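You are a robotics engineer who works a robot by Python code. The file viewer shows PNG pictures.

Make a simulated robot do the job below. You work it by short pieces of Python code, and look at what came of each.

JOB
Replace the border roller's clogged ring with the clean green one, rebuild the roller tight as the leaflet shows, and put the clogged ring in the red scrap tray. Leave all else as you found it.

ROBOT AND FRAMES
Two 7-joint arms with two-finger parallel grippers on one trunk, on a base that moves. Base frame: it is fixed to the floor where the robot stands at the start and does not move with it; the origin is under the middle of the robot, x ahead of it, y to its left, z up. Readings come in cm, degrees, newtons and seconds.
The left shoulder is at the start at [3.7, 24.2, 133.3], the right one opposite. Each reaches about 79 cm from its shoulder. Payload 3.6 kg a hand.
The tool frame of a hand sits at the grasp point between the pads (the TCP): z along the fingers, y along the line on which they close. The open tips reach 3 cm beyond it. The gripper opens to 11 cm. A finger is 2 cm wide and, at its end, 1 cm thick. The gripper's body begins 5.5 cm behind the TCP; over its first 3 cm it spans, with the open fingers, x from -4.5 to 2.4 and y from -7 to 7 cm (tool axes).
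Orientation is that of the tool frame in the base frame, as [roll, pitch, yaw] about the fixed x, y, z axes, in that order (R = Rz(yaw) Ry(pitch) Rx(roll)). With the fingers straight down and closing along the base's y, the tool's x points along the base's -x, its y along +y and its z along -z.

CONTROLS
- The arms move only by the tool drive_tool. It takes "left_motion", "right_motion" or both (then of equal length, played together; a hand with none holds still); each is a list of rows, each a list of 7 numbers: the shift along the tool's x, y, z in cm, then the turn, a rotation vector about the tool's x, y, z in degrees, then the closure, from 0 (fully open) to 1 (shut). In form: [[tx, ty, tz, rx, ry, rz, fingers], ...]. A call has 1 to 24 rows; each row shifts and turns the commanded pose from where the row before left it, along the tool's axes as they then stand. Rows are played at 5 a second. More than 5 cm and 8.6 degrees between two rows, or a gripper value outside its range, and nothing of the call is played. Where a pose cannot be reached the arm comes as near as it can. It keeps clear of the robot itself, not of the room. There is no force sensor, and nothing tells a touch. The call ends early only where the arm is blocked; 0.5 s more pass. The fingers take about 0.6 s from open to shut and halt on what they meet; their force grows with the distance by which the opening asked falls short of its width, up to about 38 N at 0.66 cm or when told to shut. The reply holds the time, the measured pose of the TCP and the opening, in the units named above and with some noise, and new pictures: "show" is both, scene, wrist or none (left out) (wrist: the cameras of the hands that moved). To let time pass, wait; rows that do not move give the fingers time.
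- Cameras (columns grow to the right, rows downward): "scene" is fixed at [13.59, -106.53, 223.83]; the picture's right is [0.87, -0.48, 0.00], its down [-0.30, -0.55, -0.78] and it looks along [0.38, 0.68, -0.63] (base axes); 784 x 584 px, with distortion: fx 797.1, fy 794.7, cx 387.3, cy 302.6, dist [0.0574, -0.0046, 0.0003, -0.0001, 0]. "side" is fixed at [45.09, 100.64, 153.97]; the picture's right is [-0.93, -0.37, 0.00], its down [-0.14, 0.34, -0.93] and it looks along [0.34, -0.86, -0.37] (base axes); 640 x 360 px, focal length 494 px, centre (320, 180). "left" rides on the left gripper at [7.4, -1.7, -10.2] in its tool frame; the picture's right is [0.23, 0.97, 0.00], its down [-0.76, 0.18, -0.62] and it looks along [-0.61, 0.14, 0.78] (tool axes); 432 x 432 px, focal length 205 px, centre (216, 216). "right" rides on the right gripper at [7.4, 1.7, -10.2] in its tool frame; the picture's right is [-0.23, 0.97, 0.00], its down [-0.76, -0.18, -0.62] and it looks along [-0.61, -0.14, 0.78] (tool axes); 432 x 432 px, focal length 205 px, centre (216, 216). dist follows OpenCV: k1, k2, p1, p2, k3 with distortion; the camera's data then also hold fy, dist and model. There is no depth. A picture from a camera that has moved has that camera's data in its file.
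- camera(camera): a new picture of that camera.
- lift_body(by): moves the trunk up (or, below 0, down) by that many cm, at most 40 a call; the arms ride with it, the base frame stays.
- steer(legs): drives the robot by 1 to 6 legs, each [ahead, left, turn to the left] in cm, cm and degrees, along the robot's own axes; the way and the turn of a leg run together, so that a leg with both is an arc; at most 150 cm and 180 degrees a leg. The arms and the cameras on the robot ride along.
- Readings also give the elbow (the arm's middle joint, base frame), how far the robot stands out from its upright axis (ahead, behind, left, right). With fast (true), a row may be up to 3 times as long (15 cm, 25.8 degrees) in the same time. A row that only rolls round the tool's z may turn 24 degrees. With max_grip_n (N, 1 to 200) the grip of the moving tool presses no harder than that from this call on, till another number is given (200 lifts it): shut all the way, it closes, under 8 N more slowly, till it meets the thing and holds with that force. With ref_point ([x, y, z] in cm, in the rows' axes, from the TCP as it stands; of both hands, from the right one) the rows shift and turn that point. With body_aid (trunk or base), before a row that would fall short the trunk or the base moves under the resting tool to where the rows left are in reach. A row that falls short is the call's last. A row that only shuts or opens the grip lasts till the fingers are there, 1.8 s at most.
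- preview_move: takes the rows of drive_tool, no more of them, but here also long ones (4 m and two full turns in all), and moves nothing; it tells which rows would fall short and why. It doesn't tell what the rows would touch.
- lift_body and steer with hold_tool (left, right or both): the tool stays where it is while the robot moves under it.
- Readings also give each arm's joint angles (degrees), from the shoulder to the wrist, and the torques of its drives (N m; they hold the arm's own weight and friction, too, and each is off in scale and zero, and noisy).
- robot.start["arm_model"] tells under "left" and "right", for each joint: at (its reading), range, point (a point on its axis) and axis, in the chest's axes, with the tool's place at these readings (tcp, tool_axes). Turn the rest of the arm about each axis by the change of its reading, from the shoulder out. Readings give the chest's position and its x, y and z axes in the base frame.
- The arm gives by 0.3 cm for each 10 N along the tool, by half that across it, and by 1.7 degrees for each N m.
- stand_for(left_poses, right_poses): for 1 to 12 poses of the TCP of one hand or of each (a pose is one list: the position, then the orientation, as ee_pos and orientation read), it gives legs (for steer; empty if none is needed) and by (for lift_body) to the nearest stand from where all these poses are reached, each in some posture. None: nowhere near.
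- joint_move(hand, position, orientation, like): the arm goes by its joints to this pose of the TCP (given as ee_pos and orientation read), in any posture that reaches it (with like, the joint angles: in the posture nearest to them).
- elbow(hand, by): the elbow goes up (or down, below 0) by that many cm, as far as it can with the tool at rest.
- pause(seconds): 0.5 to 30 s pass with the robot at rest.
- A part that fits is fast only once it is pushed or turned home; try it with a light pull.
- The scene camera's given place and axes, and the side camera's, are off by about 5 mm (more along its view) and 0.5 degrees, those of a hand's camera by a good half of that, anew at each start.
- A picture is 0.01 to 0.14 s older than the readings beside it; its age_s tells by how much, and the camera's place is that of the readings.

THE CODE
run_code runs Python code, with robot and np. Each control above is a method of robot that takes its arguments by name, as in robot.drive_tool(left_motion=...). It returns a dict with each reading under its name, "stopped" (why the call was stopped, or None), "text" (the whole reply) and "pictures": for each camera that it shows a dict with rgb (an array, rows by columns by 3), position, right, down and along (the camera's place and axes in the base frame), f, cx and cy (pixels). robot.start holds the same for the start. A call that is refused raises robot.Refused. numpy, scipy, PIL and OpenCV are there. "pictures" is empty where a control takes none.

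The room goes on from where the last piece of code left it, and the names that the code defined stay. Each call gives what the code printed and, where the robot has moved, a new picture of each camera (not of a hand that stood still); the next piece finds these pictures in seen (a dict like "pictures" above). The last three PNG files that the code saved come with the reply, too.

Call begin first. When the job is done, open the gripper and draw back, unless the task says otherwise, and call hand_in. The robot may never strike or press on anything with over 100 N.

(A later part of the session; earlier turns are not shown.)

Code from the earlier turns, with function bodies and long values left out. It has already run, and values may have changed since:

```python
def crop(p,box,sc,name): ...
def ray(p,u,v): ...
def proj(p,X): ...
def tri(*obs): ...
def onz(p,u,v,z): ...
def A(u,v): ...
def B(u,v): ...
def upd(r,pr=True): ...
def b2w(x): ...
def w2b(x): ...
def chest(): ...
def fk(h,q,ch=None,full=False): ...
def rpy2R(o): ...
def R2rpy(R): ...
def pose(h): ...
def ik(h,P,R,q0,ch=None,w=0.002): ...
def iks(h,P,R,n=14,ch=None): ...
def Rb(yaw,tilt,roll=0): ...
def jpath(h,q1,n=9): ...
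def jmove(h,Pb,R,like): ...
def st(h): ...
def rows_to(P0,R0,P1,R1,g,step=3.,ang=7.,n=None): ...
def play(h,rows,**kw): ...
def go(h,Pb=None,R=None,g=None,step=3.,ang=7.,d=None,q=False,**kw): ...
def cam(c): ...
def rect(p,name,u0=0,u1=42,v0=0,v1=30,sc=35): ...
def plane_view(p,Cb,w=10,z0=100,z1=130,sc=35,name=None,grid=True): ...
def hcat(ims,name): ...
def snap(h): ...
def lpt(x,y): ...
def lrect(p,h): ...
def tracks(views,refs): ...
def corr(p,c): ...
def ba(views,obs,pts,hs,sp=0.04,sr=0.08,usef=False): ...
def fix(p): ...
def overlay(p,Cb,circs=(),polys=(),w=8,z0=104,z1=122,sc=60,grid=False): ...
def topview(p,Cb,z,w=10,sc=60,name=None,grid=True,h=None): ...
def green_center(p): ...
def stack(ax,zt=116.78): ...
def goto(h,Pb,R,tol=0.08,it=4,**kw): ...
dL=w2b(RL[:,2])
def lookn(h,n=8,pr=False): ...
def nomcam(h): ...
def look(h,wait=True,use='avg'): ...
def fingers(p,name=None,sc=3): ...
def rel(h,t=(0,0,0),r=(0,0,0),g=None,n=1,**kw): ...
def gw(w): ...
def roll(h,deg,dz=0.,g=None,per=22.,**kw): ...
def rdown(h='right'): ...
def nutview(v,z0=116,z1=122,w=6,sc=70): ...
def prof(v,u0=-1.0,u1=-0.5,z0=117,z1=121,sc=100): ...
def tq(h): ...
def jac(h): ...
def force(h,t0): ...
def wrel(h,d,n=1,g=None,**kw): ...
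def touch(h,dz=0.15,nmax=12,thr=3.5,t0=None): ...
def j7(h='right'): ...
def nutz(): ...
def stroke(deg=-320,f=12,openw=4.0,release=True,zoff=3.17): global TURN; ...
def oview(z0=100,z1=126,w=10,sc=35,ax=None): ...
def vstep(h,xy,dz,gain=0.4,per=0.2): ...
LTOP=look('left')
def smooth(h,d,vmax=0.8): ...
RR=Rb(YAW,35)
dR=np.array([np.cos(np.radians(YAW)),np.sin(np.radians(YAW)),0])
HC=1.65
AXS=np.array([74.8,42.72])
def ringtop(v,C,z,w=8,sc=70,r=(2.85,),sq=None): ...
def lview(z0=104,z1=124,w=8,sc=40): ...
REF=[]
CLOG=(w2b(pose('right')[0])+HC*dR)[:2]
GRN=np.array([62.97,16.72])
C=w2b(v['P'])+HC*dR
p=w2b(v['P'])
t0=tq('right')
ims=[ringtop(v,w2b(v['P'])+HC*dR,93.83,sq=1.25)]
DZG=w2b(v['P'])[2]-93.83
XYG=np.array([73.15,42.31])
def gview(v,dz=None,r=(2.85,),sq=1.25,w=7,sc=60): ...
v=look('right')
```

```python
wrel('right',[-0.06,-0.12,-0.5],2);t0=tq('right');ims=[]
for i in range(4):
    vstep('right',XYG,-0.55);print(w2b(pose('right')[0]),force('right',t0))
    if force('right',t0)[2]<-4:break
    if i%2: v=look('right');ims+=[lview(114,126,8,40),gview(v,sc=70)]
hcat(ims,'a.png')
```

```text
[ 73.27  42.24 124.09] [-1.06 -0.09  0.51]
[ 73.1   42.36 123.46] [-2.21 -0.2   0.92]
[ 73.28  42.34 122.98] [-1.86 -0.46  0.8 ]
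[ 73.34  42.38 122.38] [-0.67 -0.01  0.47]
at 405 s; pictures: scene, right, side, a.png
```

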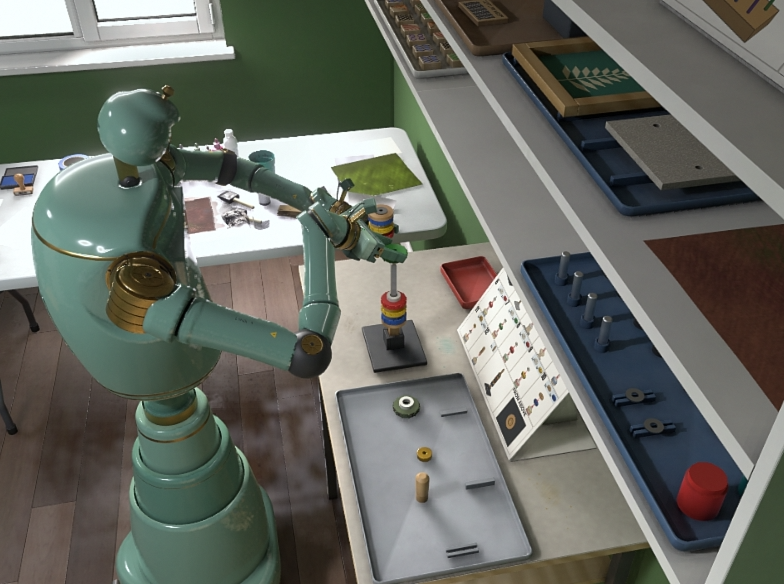

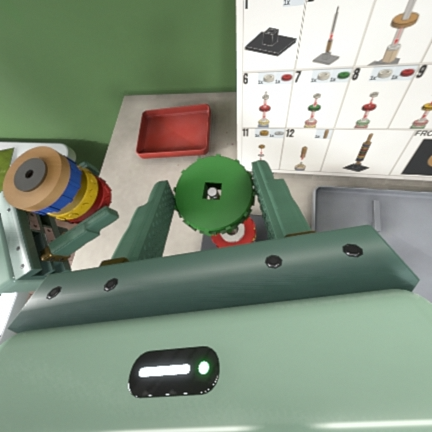

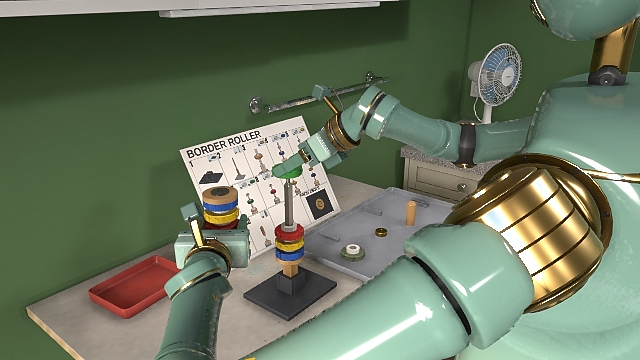

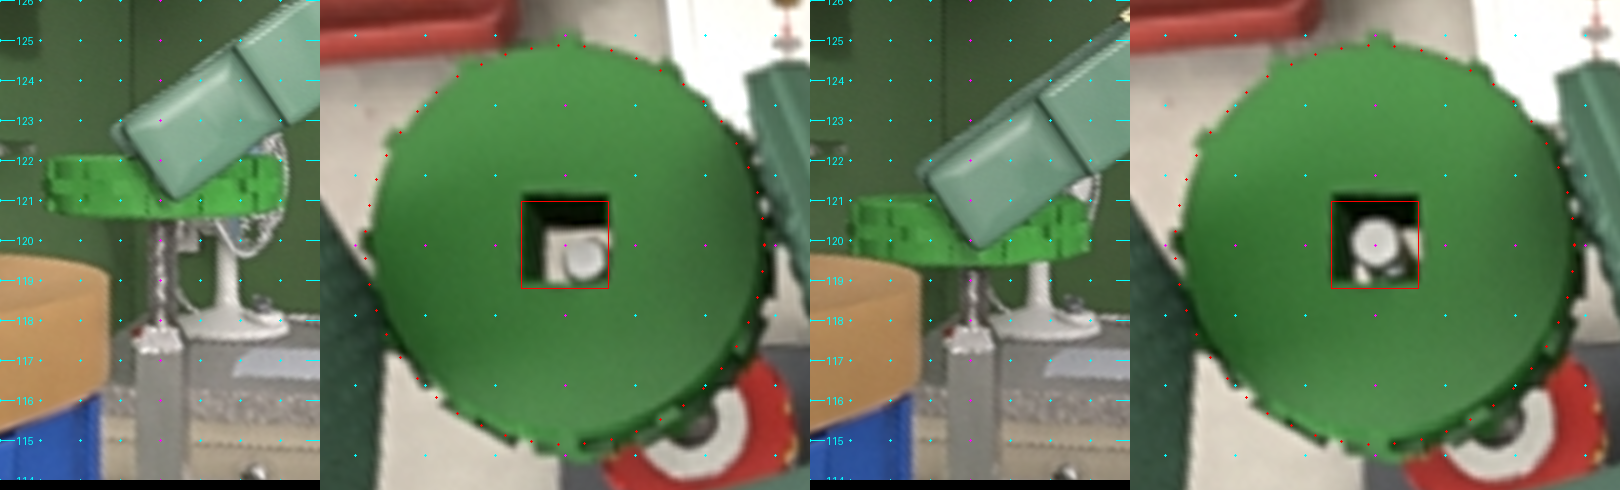

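```python
XYG=np.array([73.22,42.33])
def descend(h,xy,zend,step,thr=3.5,gain=0.25,t0=None,drift=True):
    t0=tq(h) if t0 is None else t0;Fz=[0.]
    while True:
        z=w2b(pose(h)[0])[2]
        if z<zend+0.05: return True
        vstep(h,xy,-min(step,max(z-zend,0.1)),gain);F=force(h,t0);print(w2b(pose(h)[0]),F)
        if F[2]<-thr: return False
ok=descend('right',XYG,120.7,0.6,t0=t0) and descend('right',XYG,118.5,0.25,t0=t0)
v=look('right');hcat([lview(112,124,8,40),gview(v,sc=70)],'a.png');print(ok)
```

```text
[ 73.17  42.43 121.92] [-2.16 -0.74  0.53]
[ 73.33  42.39 121.3 ] [-0.72  0.15  0.48]
[ 73.03  42.51 120.65] [-1.59 -0.19  0.71]
[ 73.1   42.4  120.31] [-1.49 -0.06  0.68]
[ 73.26  42.27 120.24] [-1.21 -0.09  0.39]
[ 73.19  42.26 119.87] [-1.9  -0.69  0.53]
[ 73.2   42.26 119.57] [-1.36  0.01  0.65]
[ 73.34  42.26 119.48] [-1.94 -0.39  0.68]
[ 73.27  42.36 119.07] [-2.3  -0.67  0.54]
[ 73.11  42.22 118.74] [-1.84 -0.3   0.61]
[ 73.32  42.25 118.68] [-0.96 -0.02  0.12]
[ 73.12  42.27 118.38] [-1.57  0.31  0.37]
True
at 413 s; pictures: scene, right, side, a.png
```

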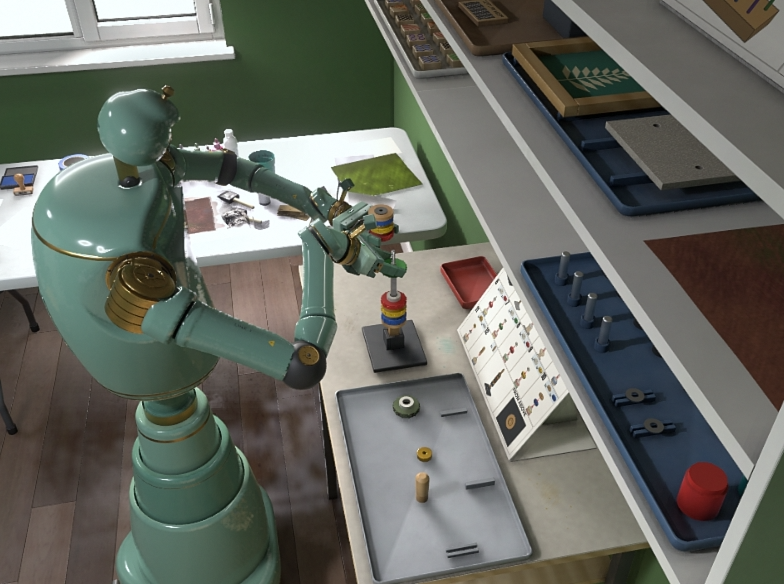

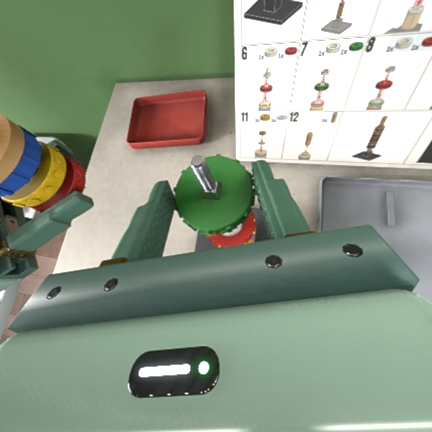

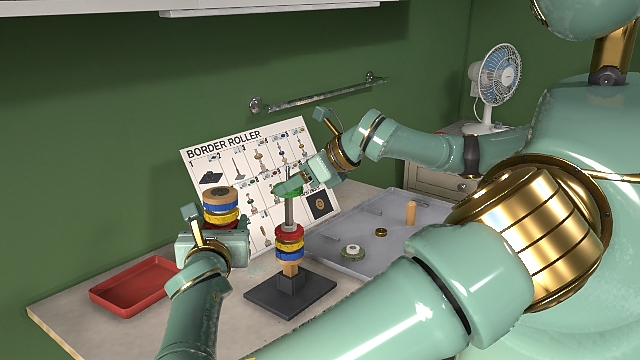

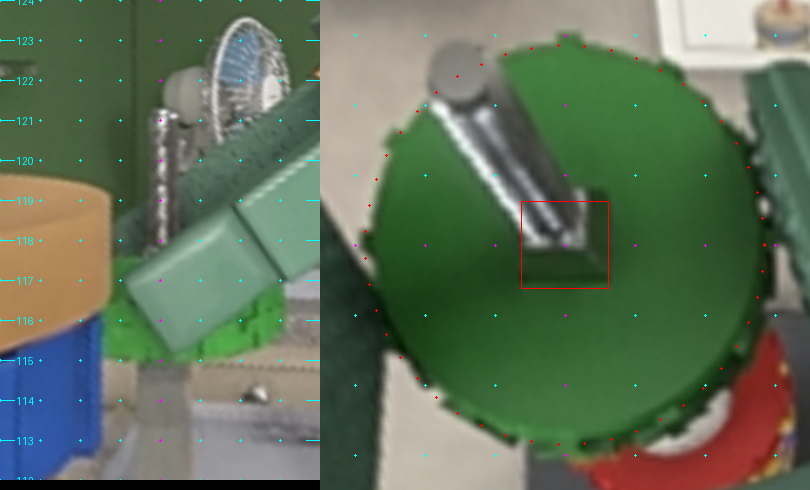

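```python
XYG=np.array([73.2,42.3])
ok=descend('right',XYG,111.9,0.7,t0=t0,thr=4)
if ok: print(touch('right',0.12,9,3.))
v=look('right');hcat([lview(104,124,8,40),gview(v,sc=70)],'a.png');print(ok)
```

```text
[ 73.2   42.43 118.  ] [-3.3  -0.59  1.02]
[ 73.27  42.4  117.13] [-2.79 -0.69  0.78]
[ 73.28  42.24 116.34] [-3.91 -0.93  1.62]
[ 73.07  42.24 115.68] [-2.96 -0.33  1.31]
[ 73.13  42.34 115.01] [-5.   -1.77  2.  ]
[ 73.19  42.6  114.29] [-3.35 -0.44  1.35]
[ 73.09  42.17 113.58] [-2.76 -0.92  0.36]
[ 73.12  42.25 112.99] [-5.45 -1.83  2.1 ]
[ 73.22  42.24 112.18] [-4.02 -1.4   1.4 ]
[ 73.23  42.25 111.91] [-4.63 -1.18  1.88]
0 [ 73.32  42.36 111.68] [ 0.96  0.61 -0.15]
1 [ 73.15  42.37 111.6 ] [ 0.35  0.45 -0.28]
2 [ 73.32  42.31 111.63] [0.   0.06 0.55]
3 [ 73.28  42.32 111.49] [-0.1   0.41  0.25]
4 [ 73.2   42.38 111.45] [-1.08  0.27 -1.67]
5 [ 73.21  42.39 111.45] [-0.61  0.41 -4.22]
True
True
at 425 s; pictures: scene, right, side, a.png
```

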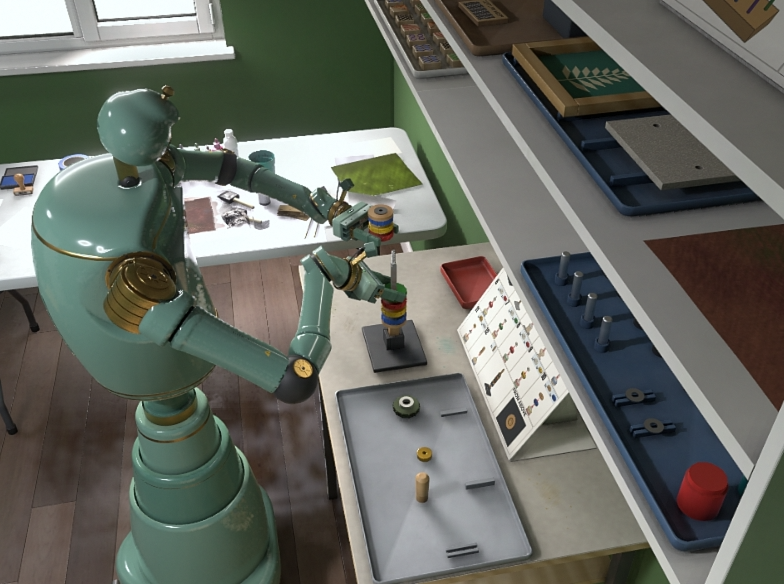

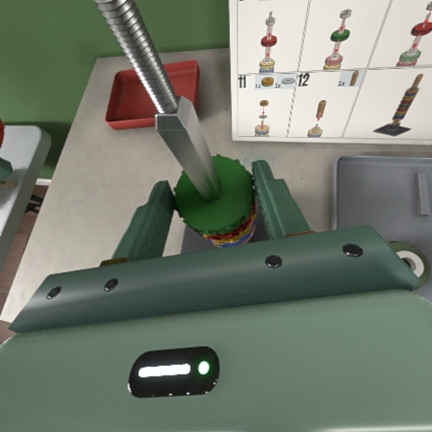

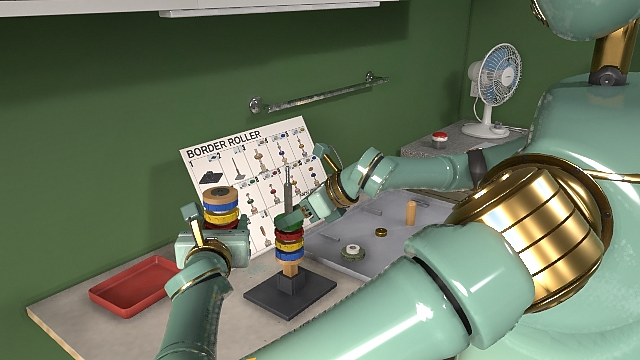

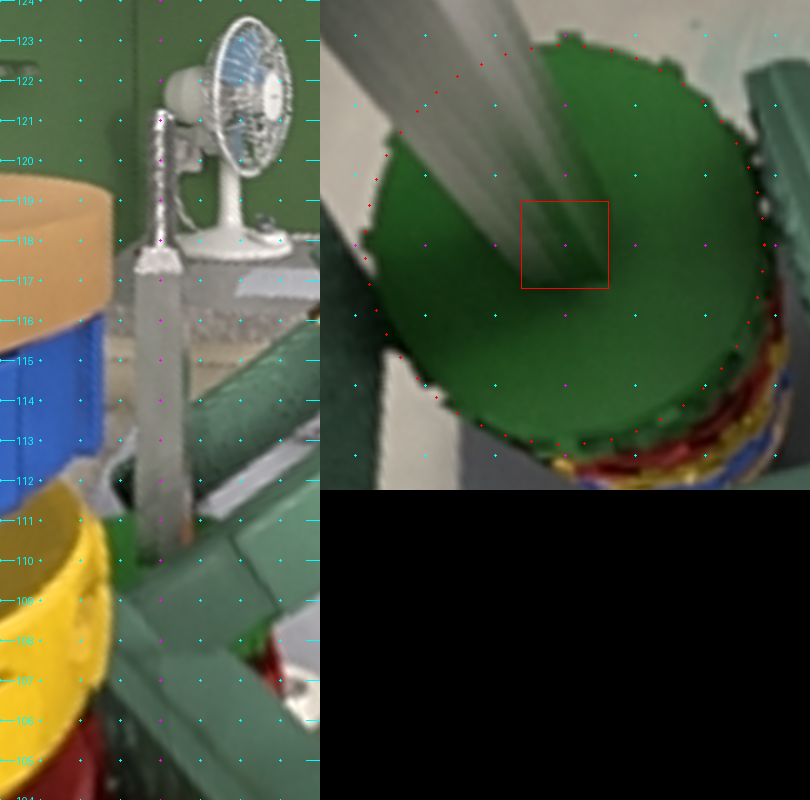

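```python
wrel('right',[0,0,0.12]);rel('right',g=gw(6.3));rel('right',g=gw(8))
wrel('right',-8*dR+[0,0,1],6)
v=look('right');ims=[overlay(v,AXS,stack(AXS),w=9,z0=100,z1=122,sc=30,grid=True)]
go('right',[66,24,108],RR,q=True,g=gw(5))
HS=1.8
goto('right',np.r_[CLOG,98.2]-HS*dR,RR,step=2)
v=look('right');C=w2b(v['P'])+HS*dR;print(C)
ims+=[ringtop(v,C,94.72,r=(1.6,.85)),ringtop(v,C,93.83)];hcat(ims,'a.png')
```

```text
right t=433 tcp [71.41 21.56 98.29] yaw 14.9 tilt 35.0 x [0.55 0.15 0.82] w 4.93 q [  42.   54.  -71.  106.   16.  -45. -101.] elb [ 37.  -2. 118.]
[73.07 22.02 98.29]
at 434 s; pictures: scene, right, side, a.png
```

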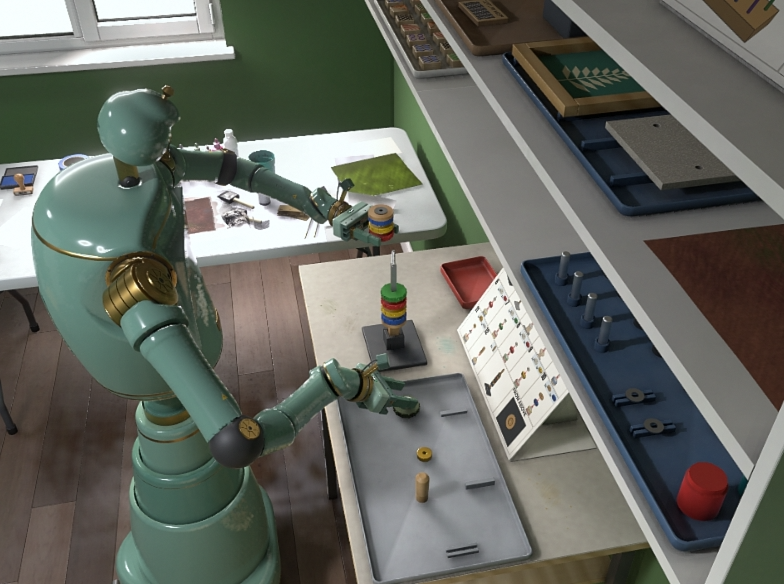

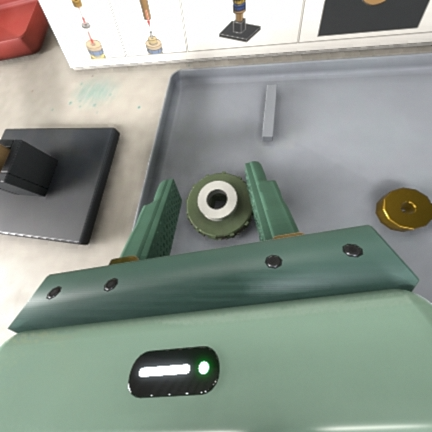

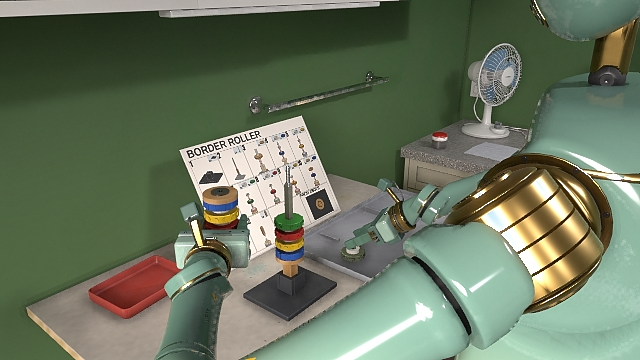

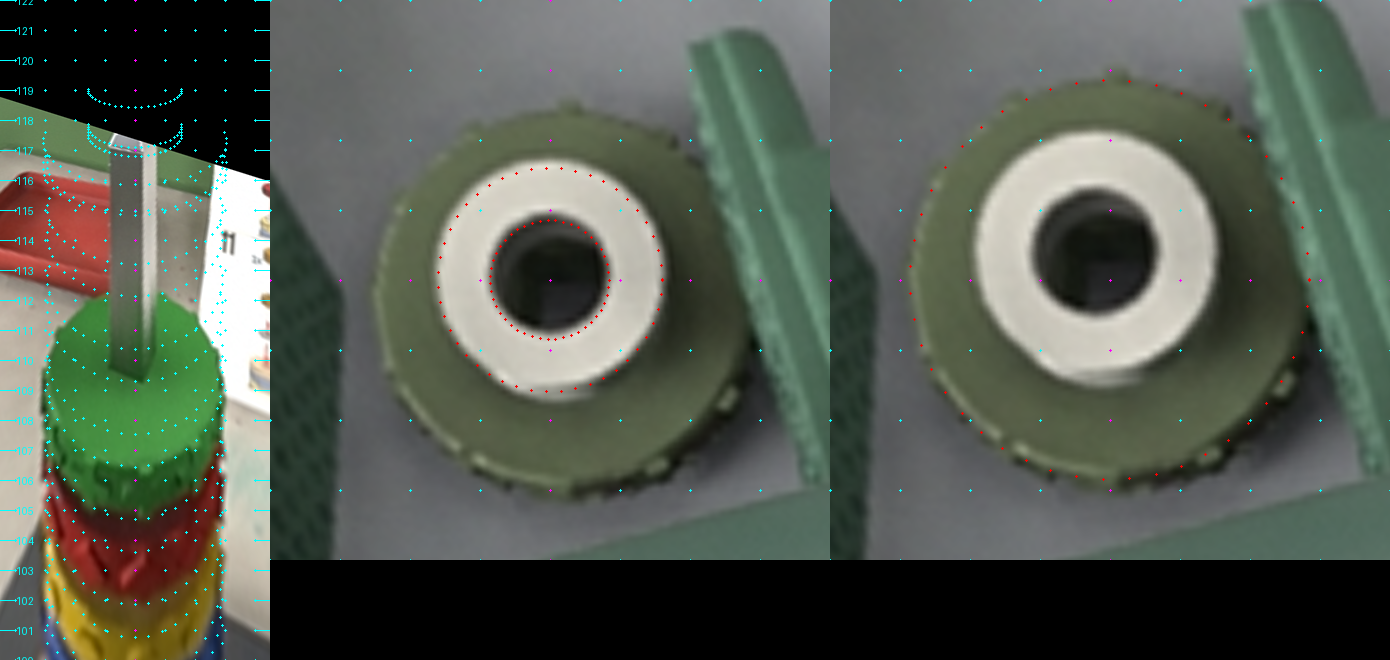

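```python
rel('right',g=gw(4.0))
wrel('right',[0.1,0,96.75-98.29],5);print(touch('right',0.1,6,2.5));st('right')
wrel('right',[0,0,0.2]);t0=tq('right')
rel('right',g=gw(3.6));rel('right',g=1,max_grip_n=6);rel('right',g=1,max_grip_n=16);st('right');print(force('right',t0))
v=look('right');DZS=w2b(v['P'])[2]-94.72;print(DZS)
def sview(v,w=6,sc=80): return ringtop(v,w2b(v['P'])+HS*dR,w2b(v['P'])[2]-DZS,w,sc,r=(1.6,.86))
ims=[sview(v)]
wrel('right',[0,0,3],6);v=look('right');st('right');ims.append(sview(v));hcat(ims,'a.png')
```

```text
0 [71.37 21.52 96.64] [-0.86  0.3   0.76]
1 [71.37 21.53 96.64] [-1.6   0.02  0.98]
2 [71.29 21.57 96.41] [-2.19  0.2  -0.64]
3 [71.34 21.57 96.39] [-0.    0.75 -4.23]
True
right t=438 tcp [71.34 21.57 96.39] yaw 15.2 tilt 34.8 x [0.55 0.15 0.82] w 3.96 q [  39.   53.  -71.  103.   11.  -42. -100.] elb [ 37.  -2. 117.]
right t=442 tcp [71.43 21.7  96.46] yaw 15.2 tilt 35.2 x [0.56 0.15 0.82] w 2.9 q [  40.   53.  -71.  103.   12.  -42. -100.] elb [ 37.  -2. 117.]
[-0.09  0.64 -0.51]
1.6656574832810662
right t=444 tcp [71.25 21.64 99.27] yaw 15.2 tilt 35.2 x [0.56 0.15 0.82] w 2.9 q [  43.   55.  -71.  108.   18.  -46. -101.] elb [ 38.  -3. 119.]
at 444 s; pictures: scene, right, side, a.png
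```

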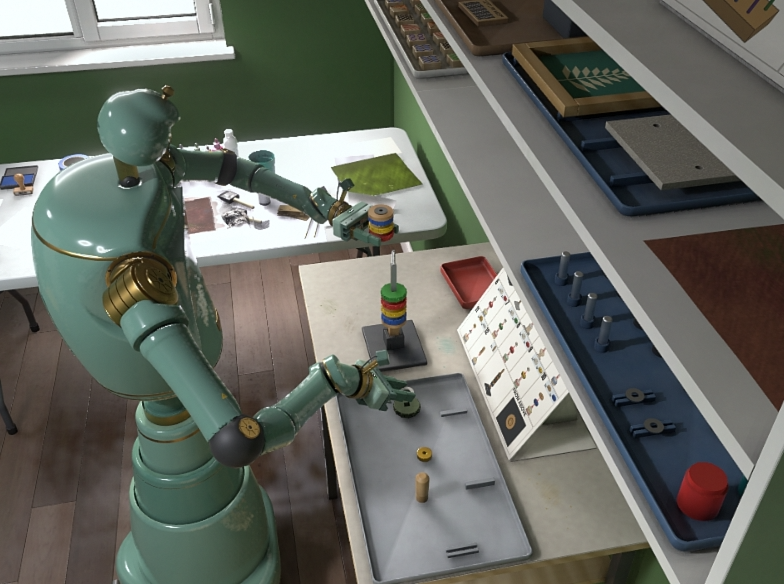

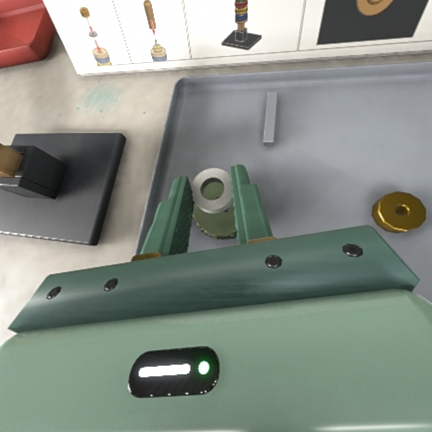

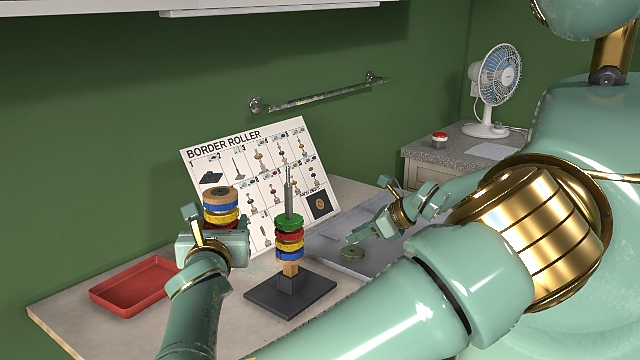

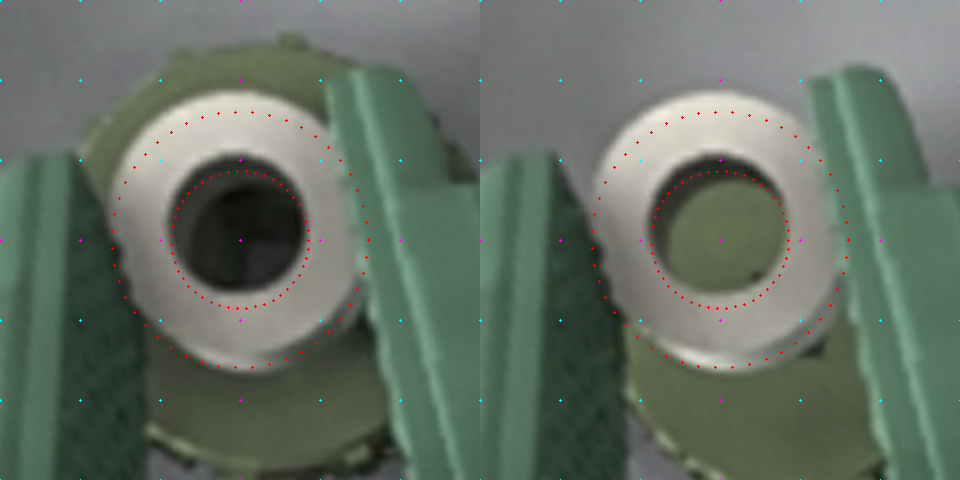

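```python
XYS=np.array([72.90,42.24])
go('right',[68,24,112],RR,q=True)
go('right',[70,33,126],RR,q=True)
goto('right',[*XYS,124.6],RR,step=2)
v=look('right');ims=[lview(114,128,8,35),sview(v)]
wrel('right',[0,0,-0.4],2);t0=tq('right')
print(descend('right',XYS,122.8,0.45,t0=t0,thr=2.5))
v=look('right');ims+=[lview(114,128,8,35),sview(v)];hcat(ims,'a.png')
```

```text
right t=451 tcp [ 72.79  42.33 124.7 ] yaw 15.0 tilt 35.1 x [0.56 0.15 0.82] w 2.9 q [  78.   24.  -70.  113.   64. -103.  -84.] elb [ 53.  11. 127.]
[ 72.91  42.25 123.81] [-0.66 -0.48  0.35]
[ 72.74  42.25 123.51] [-0.73 -0.25  0.12]
[ 72.94  42.17 123.13] [-1.47 -0.54  0.37]
[ 73.01  42.17 122.69] [-1.15 -0.77  0.18]
True
at 455 s; pictures: scene, right, side, a.png
```

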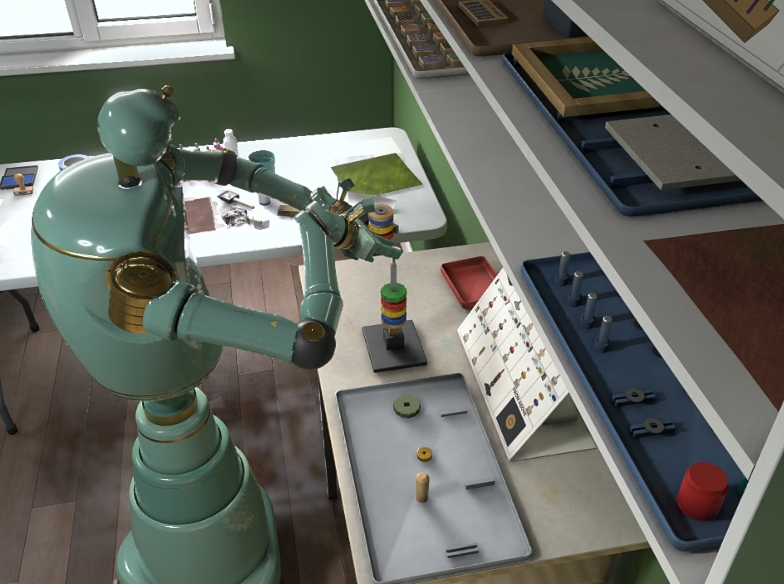

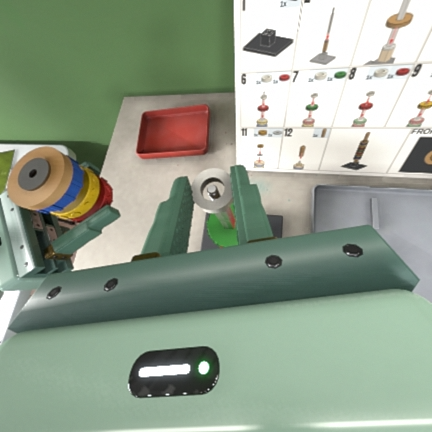

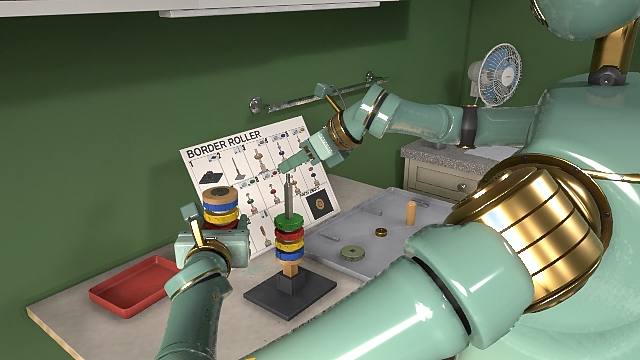

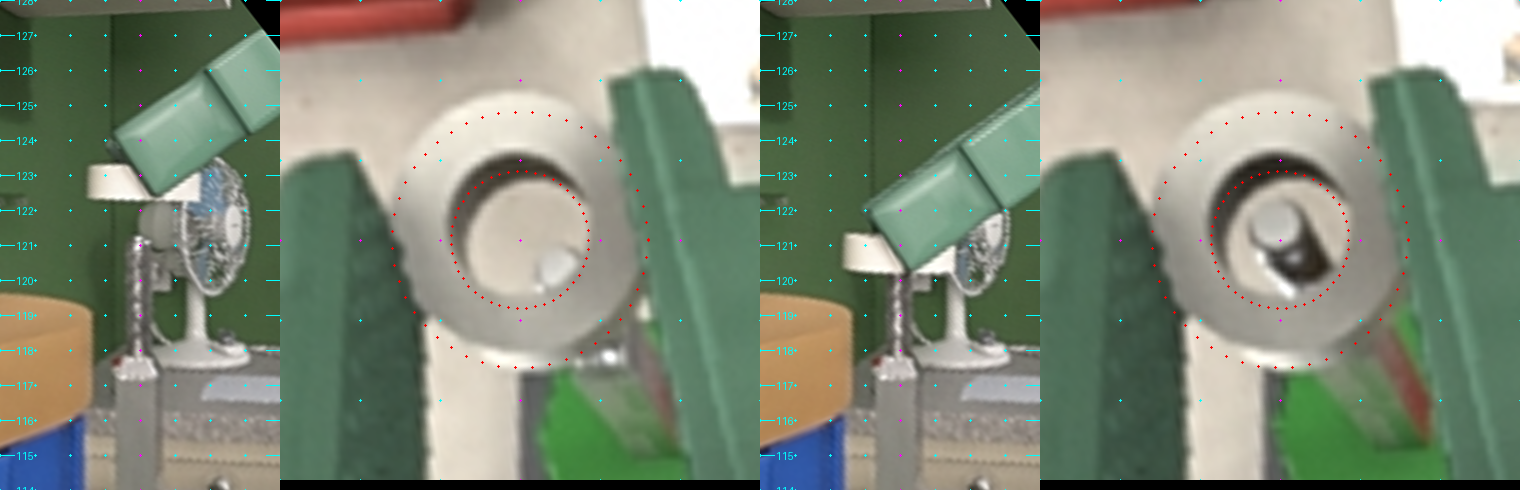

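```python
XYS=np.array([72.93,42.24])
ok=descend('right',XYS,120.5,0.6,t0=t0,thr=2.5) and descend('right',XYS,118.5,0.25,t0=t0,thr=2.5)
v=look('right');ims=[lview(110,124,8,35),sview(v)];print(ok)
if ok:
    ok=descend('right',XYS,113.05,0.6,t0=t0,thr=2.5)
    if ok: print(touch('right',0.1,9,2.5))
    v=look('right');ims+=[lview(110,124,8,35),sview(v)]
hcat(ims,'a.png')
```

```text
[ 72.91  42.21 122.16] [-1.94 -0.69  0.66]
[ 72.91  42.32 121.43] [0.45 0.83 0.3 ]
[ 72.9   42.31 120.86] [-1.07 -0.22  0.44]
[ 72.97  42.29 120.47] [-1.07 -0.22  0.31]
[ 73.    42.39 120.31] [-1.    0.29  0.13]
[ 72.99  42.32 120.14] [-1.52 -0.52  0.26]
[ 72.82  42.3  119.85] [-2.12 -0.66  0.46]
[ 72.94  42.23 119.61] [-1.75 -0.54  0.55]
[ 72.82  42.08 119.37] [-2.12 -1.05  0.74]
[ 72.94  42.21 119.18] [-1.56 -0.67  0.54]
[ 72.85  42.18 118.84] [-1.73 -0.17  0.12]
[ 72.96  42.35 118.56] [-3.1  -1.03  1.21]
[ 73.01  42.13 118.46] [-2.46 -0.89  0.61]
True
[ 72.89  42.22 117.83] [-2.41 -0.32  0.76]
[ 73.01  42.27 117.22] [-1.98 -0.52  0.88]
[ 72.93  42.33 116.64] [-1.14  0.29  0.6 ]
[ 72.81  42.11 115.89] [-3.07 -1.05  1.28]
[ 72.85  42.17 115.32] [-2.74 -0.39  1.  ]
[ 72.98  42.3  114.76] [-3.14 -0.64  1.  ]
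[ 72.83  42.32 114.24] [-4.43 -1.66  1.66]
[ 72.95  42.03 113.6 ] [-2.74 -0.8   1.34]
[ 73.02  42.22 113.07] [-4.68 -1.73  1.84]
0 [ 73.07  42.23 113.02] [ 2.    1.82 -0.92]
1 [ 73.14  42.36 113.  ] [0.54 1.18 0.08]
2 [ 72.9   42.12 112.78] [ 0.84  0.62 -0.33]
3 [ 72.89  42.27 112.9 ] [ 0.52  0.84 -0.2 ]
4 [ 73.    42.26 112.67] [ 0.71  1.08 -0.33]
5 [ 72.99  42.26 112.67] [ 0.47  0.32 -0.12]
6 [ 72.9   42.28 112.59] [ 1.14  0.99 -2.25]
7 [ 72.87  42.24 112.57] [ 0.3  -0.02 -3.49]
True
at 474 s; pictures: scene, right, side, a.png
```

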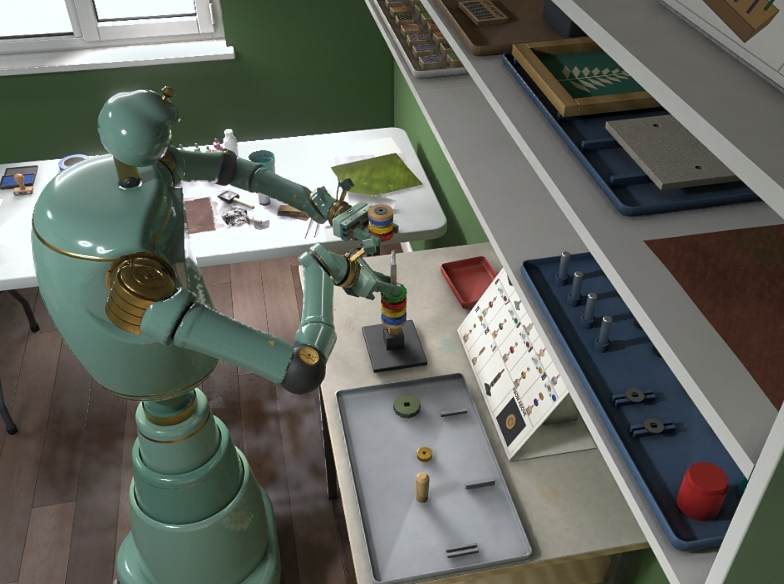

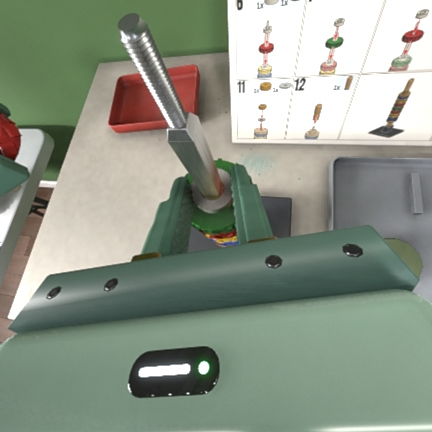

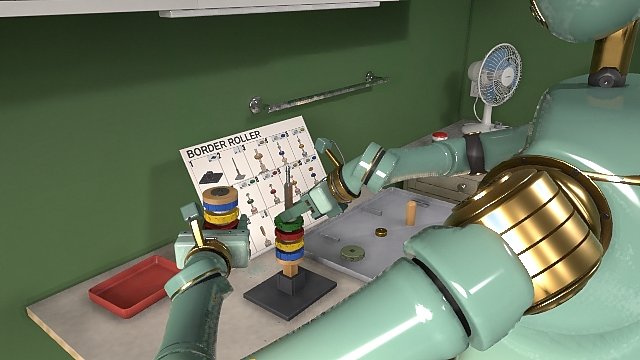

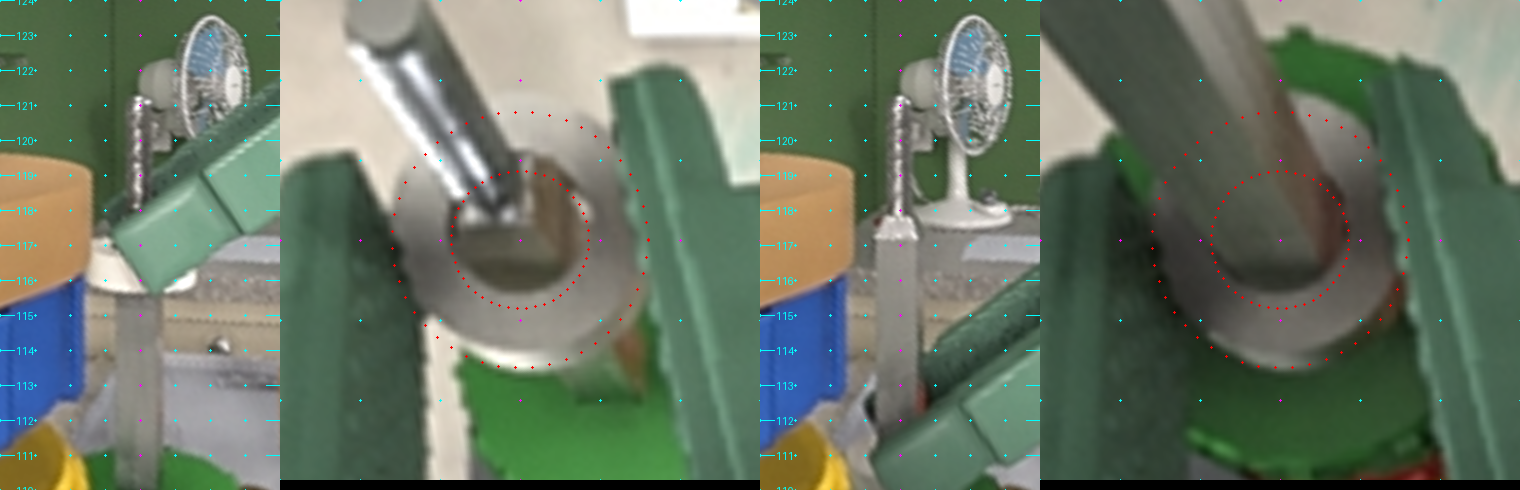

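```python
wrel('right',[0,0,0.2]);rel('right',g=gw(3.5));rel('right',g=gw(6))
wrel('right',-9*dR+[0,0,2],6)
go('right',[65,34,116],Rb(35,10),q=True,g=0)
goto('right',[66.5,34.5,116],Rb(42,0))
ims=[oview()]
smooth('left',[0,0,9.2],0.9);st('left')
p=w2b(pose('left')[0]);smooth('left',[74.24-p[0],43.36-p[1],123.7-p[2]],1.25);st('left')
v=look('left');print(w2b(v['P']));ims.append(oview());hcat(ims,'a.png')
hcat([nutview(x,w2b(x['P'])[2]-7,w2b(x['P'])[2]+8,7,60) for x in (LTOP,v)],'b.png')
```

```text
right t=483 tcp [ 66.43  34.48 115.98] yaw 41.9 tilt -0.1 x [ 0. -0.  1.] w 11.01 q [ 44.  56. -70. 124. -35. -26. -74.] elb [ 38.  -3. 119.]
left t=487 tcp [ 75.01  59.77 123.88] yaw -50.3 tilt 0.1 x [0.01 0.   1.  ] w 5.88 q [  66.   56.  -73.  107.   10.    2. -117.] elb [ 42.  94. 125.]
left t=492 tcp [ 74.13  43.43 123.74] yaw -50.2 tilt 0.1 x [0.01 0.   1.  ] w 5.88 q [  62.   31.  -69.  105.   11.  -23. -115.] elb [ 48.  83. 120.]
[ 74.13  43.43 123.83]
at 492 s; pictures: scene, right, left, side, a.png, b.png
```

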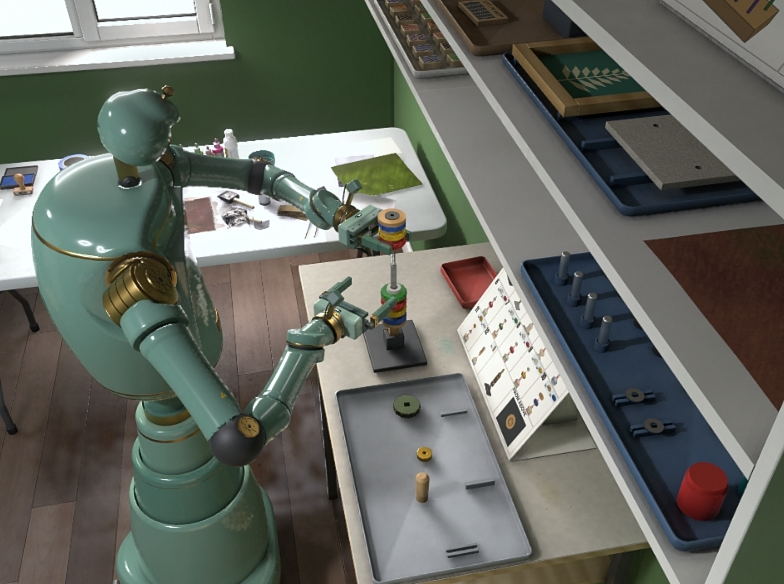

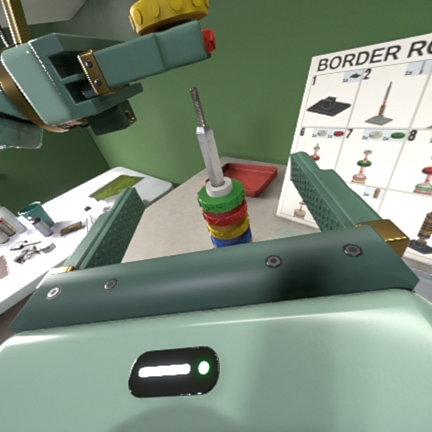

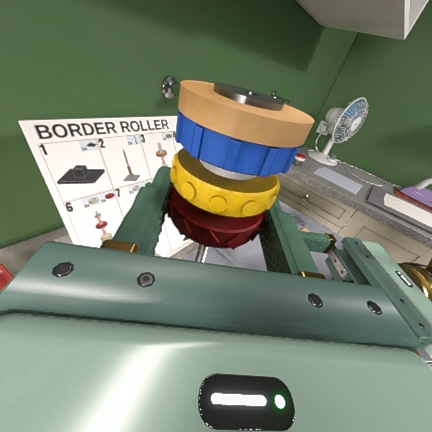

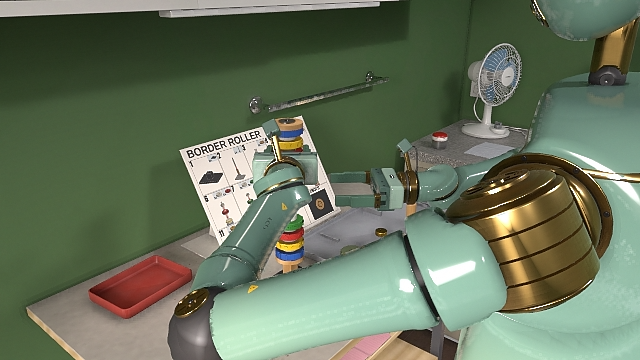

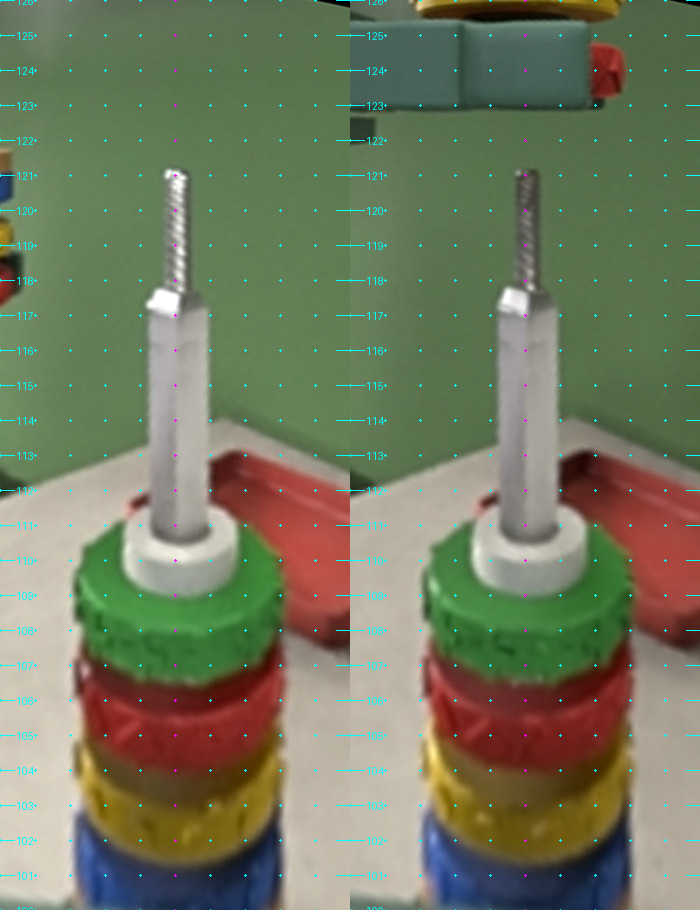

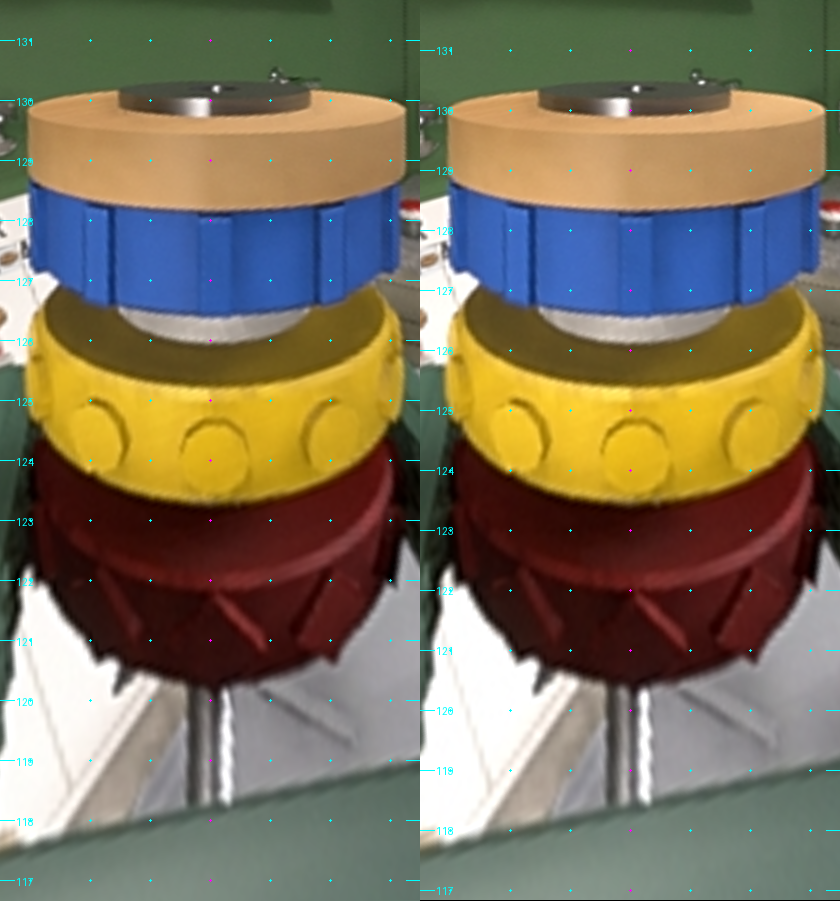

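```python
wrel('left',0.24*dL+[0,0,-0.6],3);XYL=np.array([74.28,43.30]);tL=tq('left')
def both(z0=110,z1=126):
    v=look('left');z=w2b(v['P'])[2]
    return [oview(z0,z1,8,45),nutview(v,z-6,z+10,7,45)]
ims=both()
print(descend('left',XYL,120.6,0.4,t0=tL,thr=2.5,gain=0.2));ims+=both()
hcat(ims,'a.png')
```

```text
[ 74.39  43.11 122.85] [-0.48  0.17  0.13]
[ 74.43  43.28 122.36] [ 1.96 -2.85  0.04]
[ 74.41  43.3  122.03] [ 1.75 -2.78  0.04]
[ 74.37  43.21 121.56] [-1.97  1.29  0.42]
[ 74.22  43.29 121.25] [-1.61  0.95  0.09]
[ 74.36  43.28 120.87] [ 0.04 -1.37 -0.08]
[ 74.27  43.15 120.58] [ 0.23 -1.51 -0.09]
True
at 500 s; pictures: scene, left, side, a.png
```

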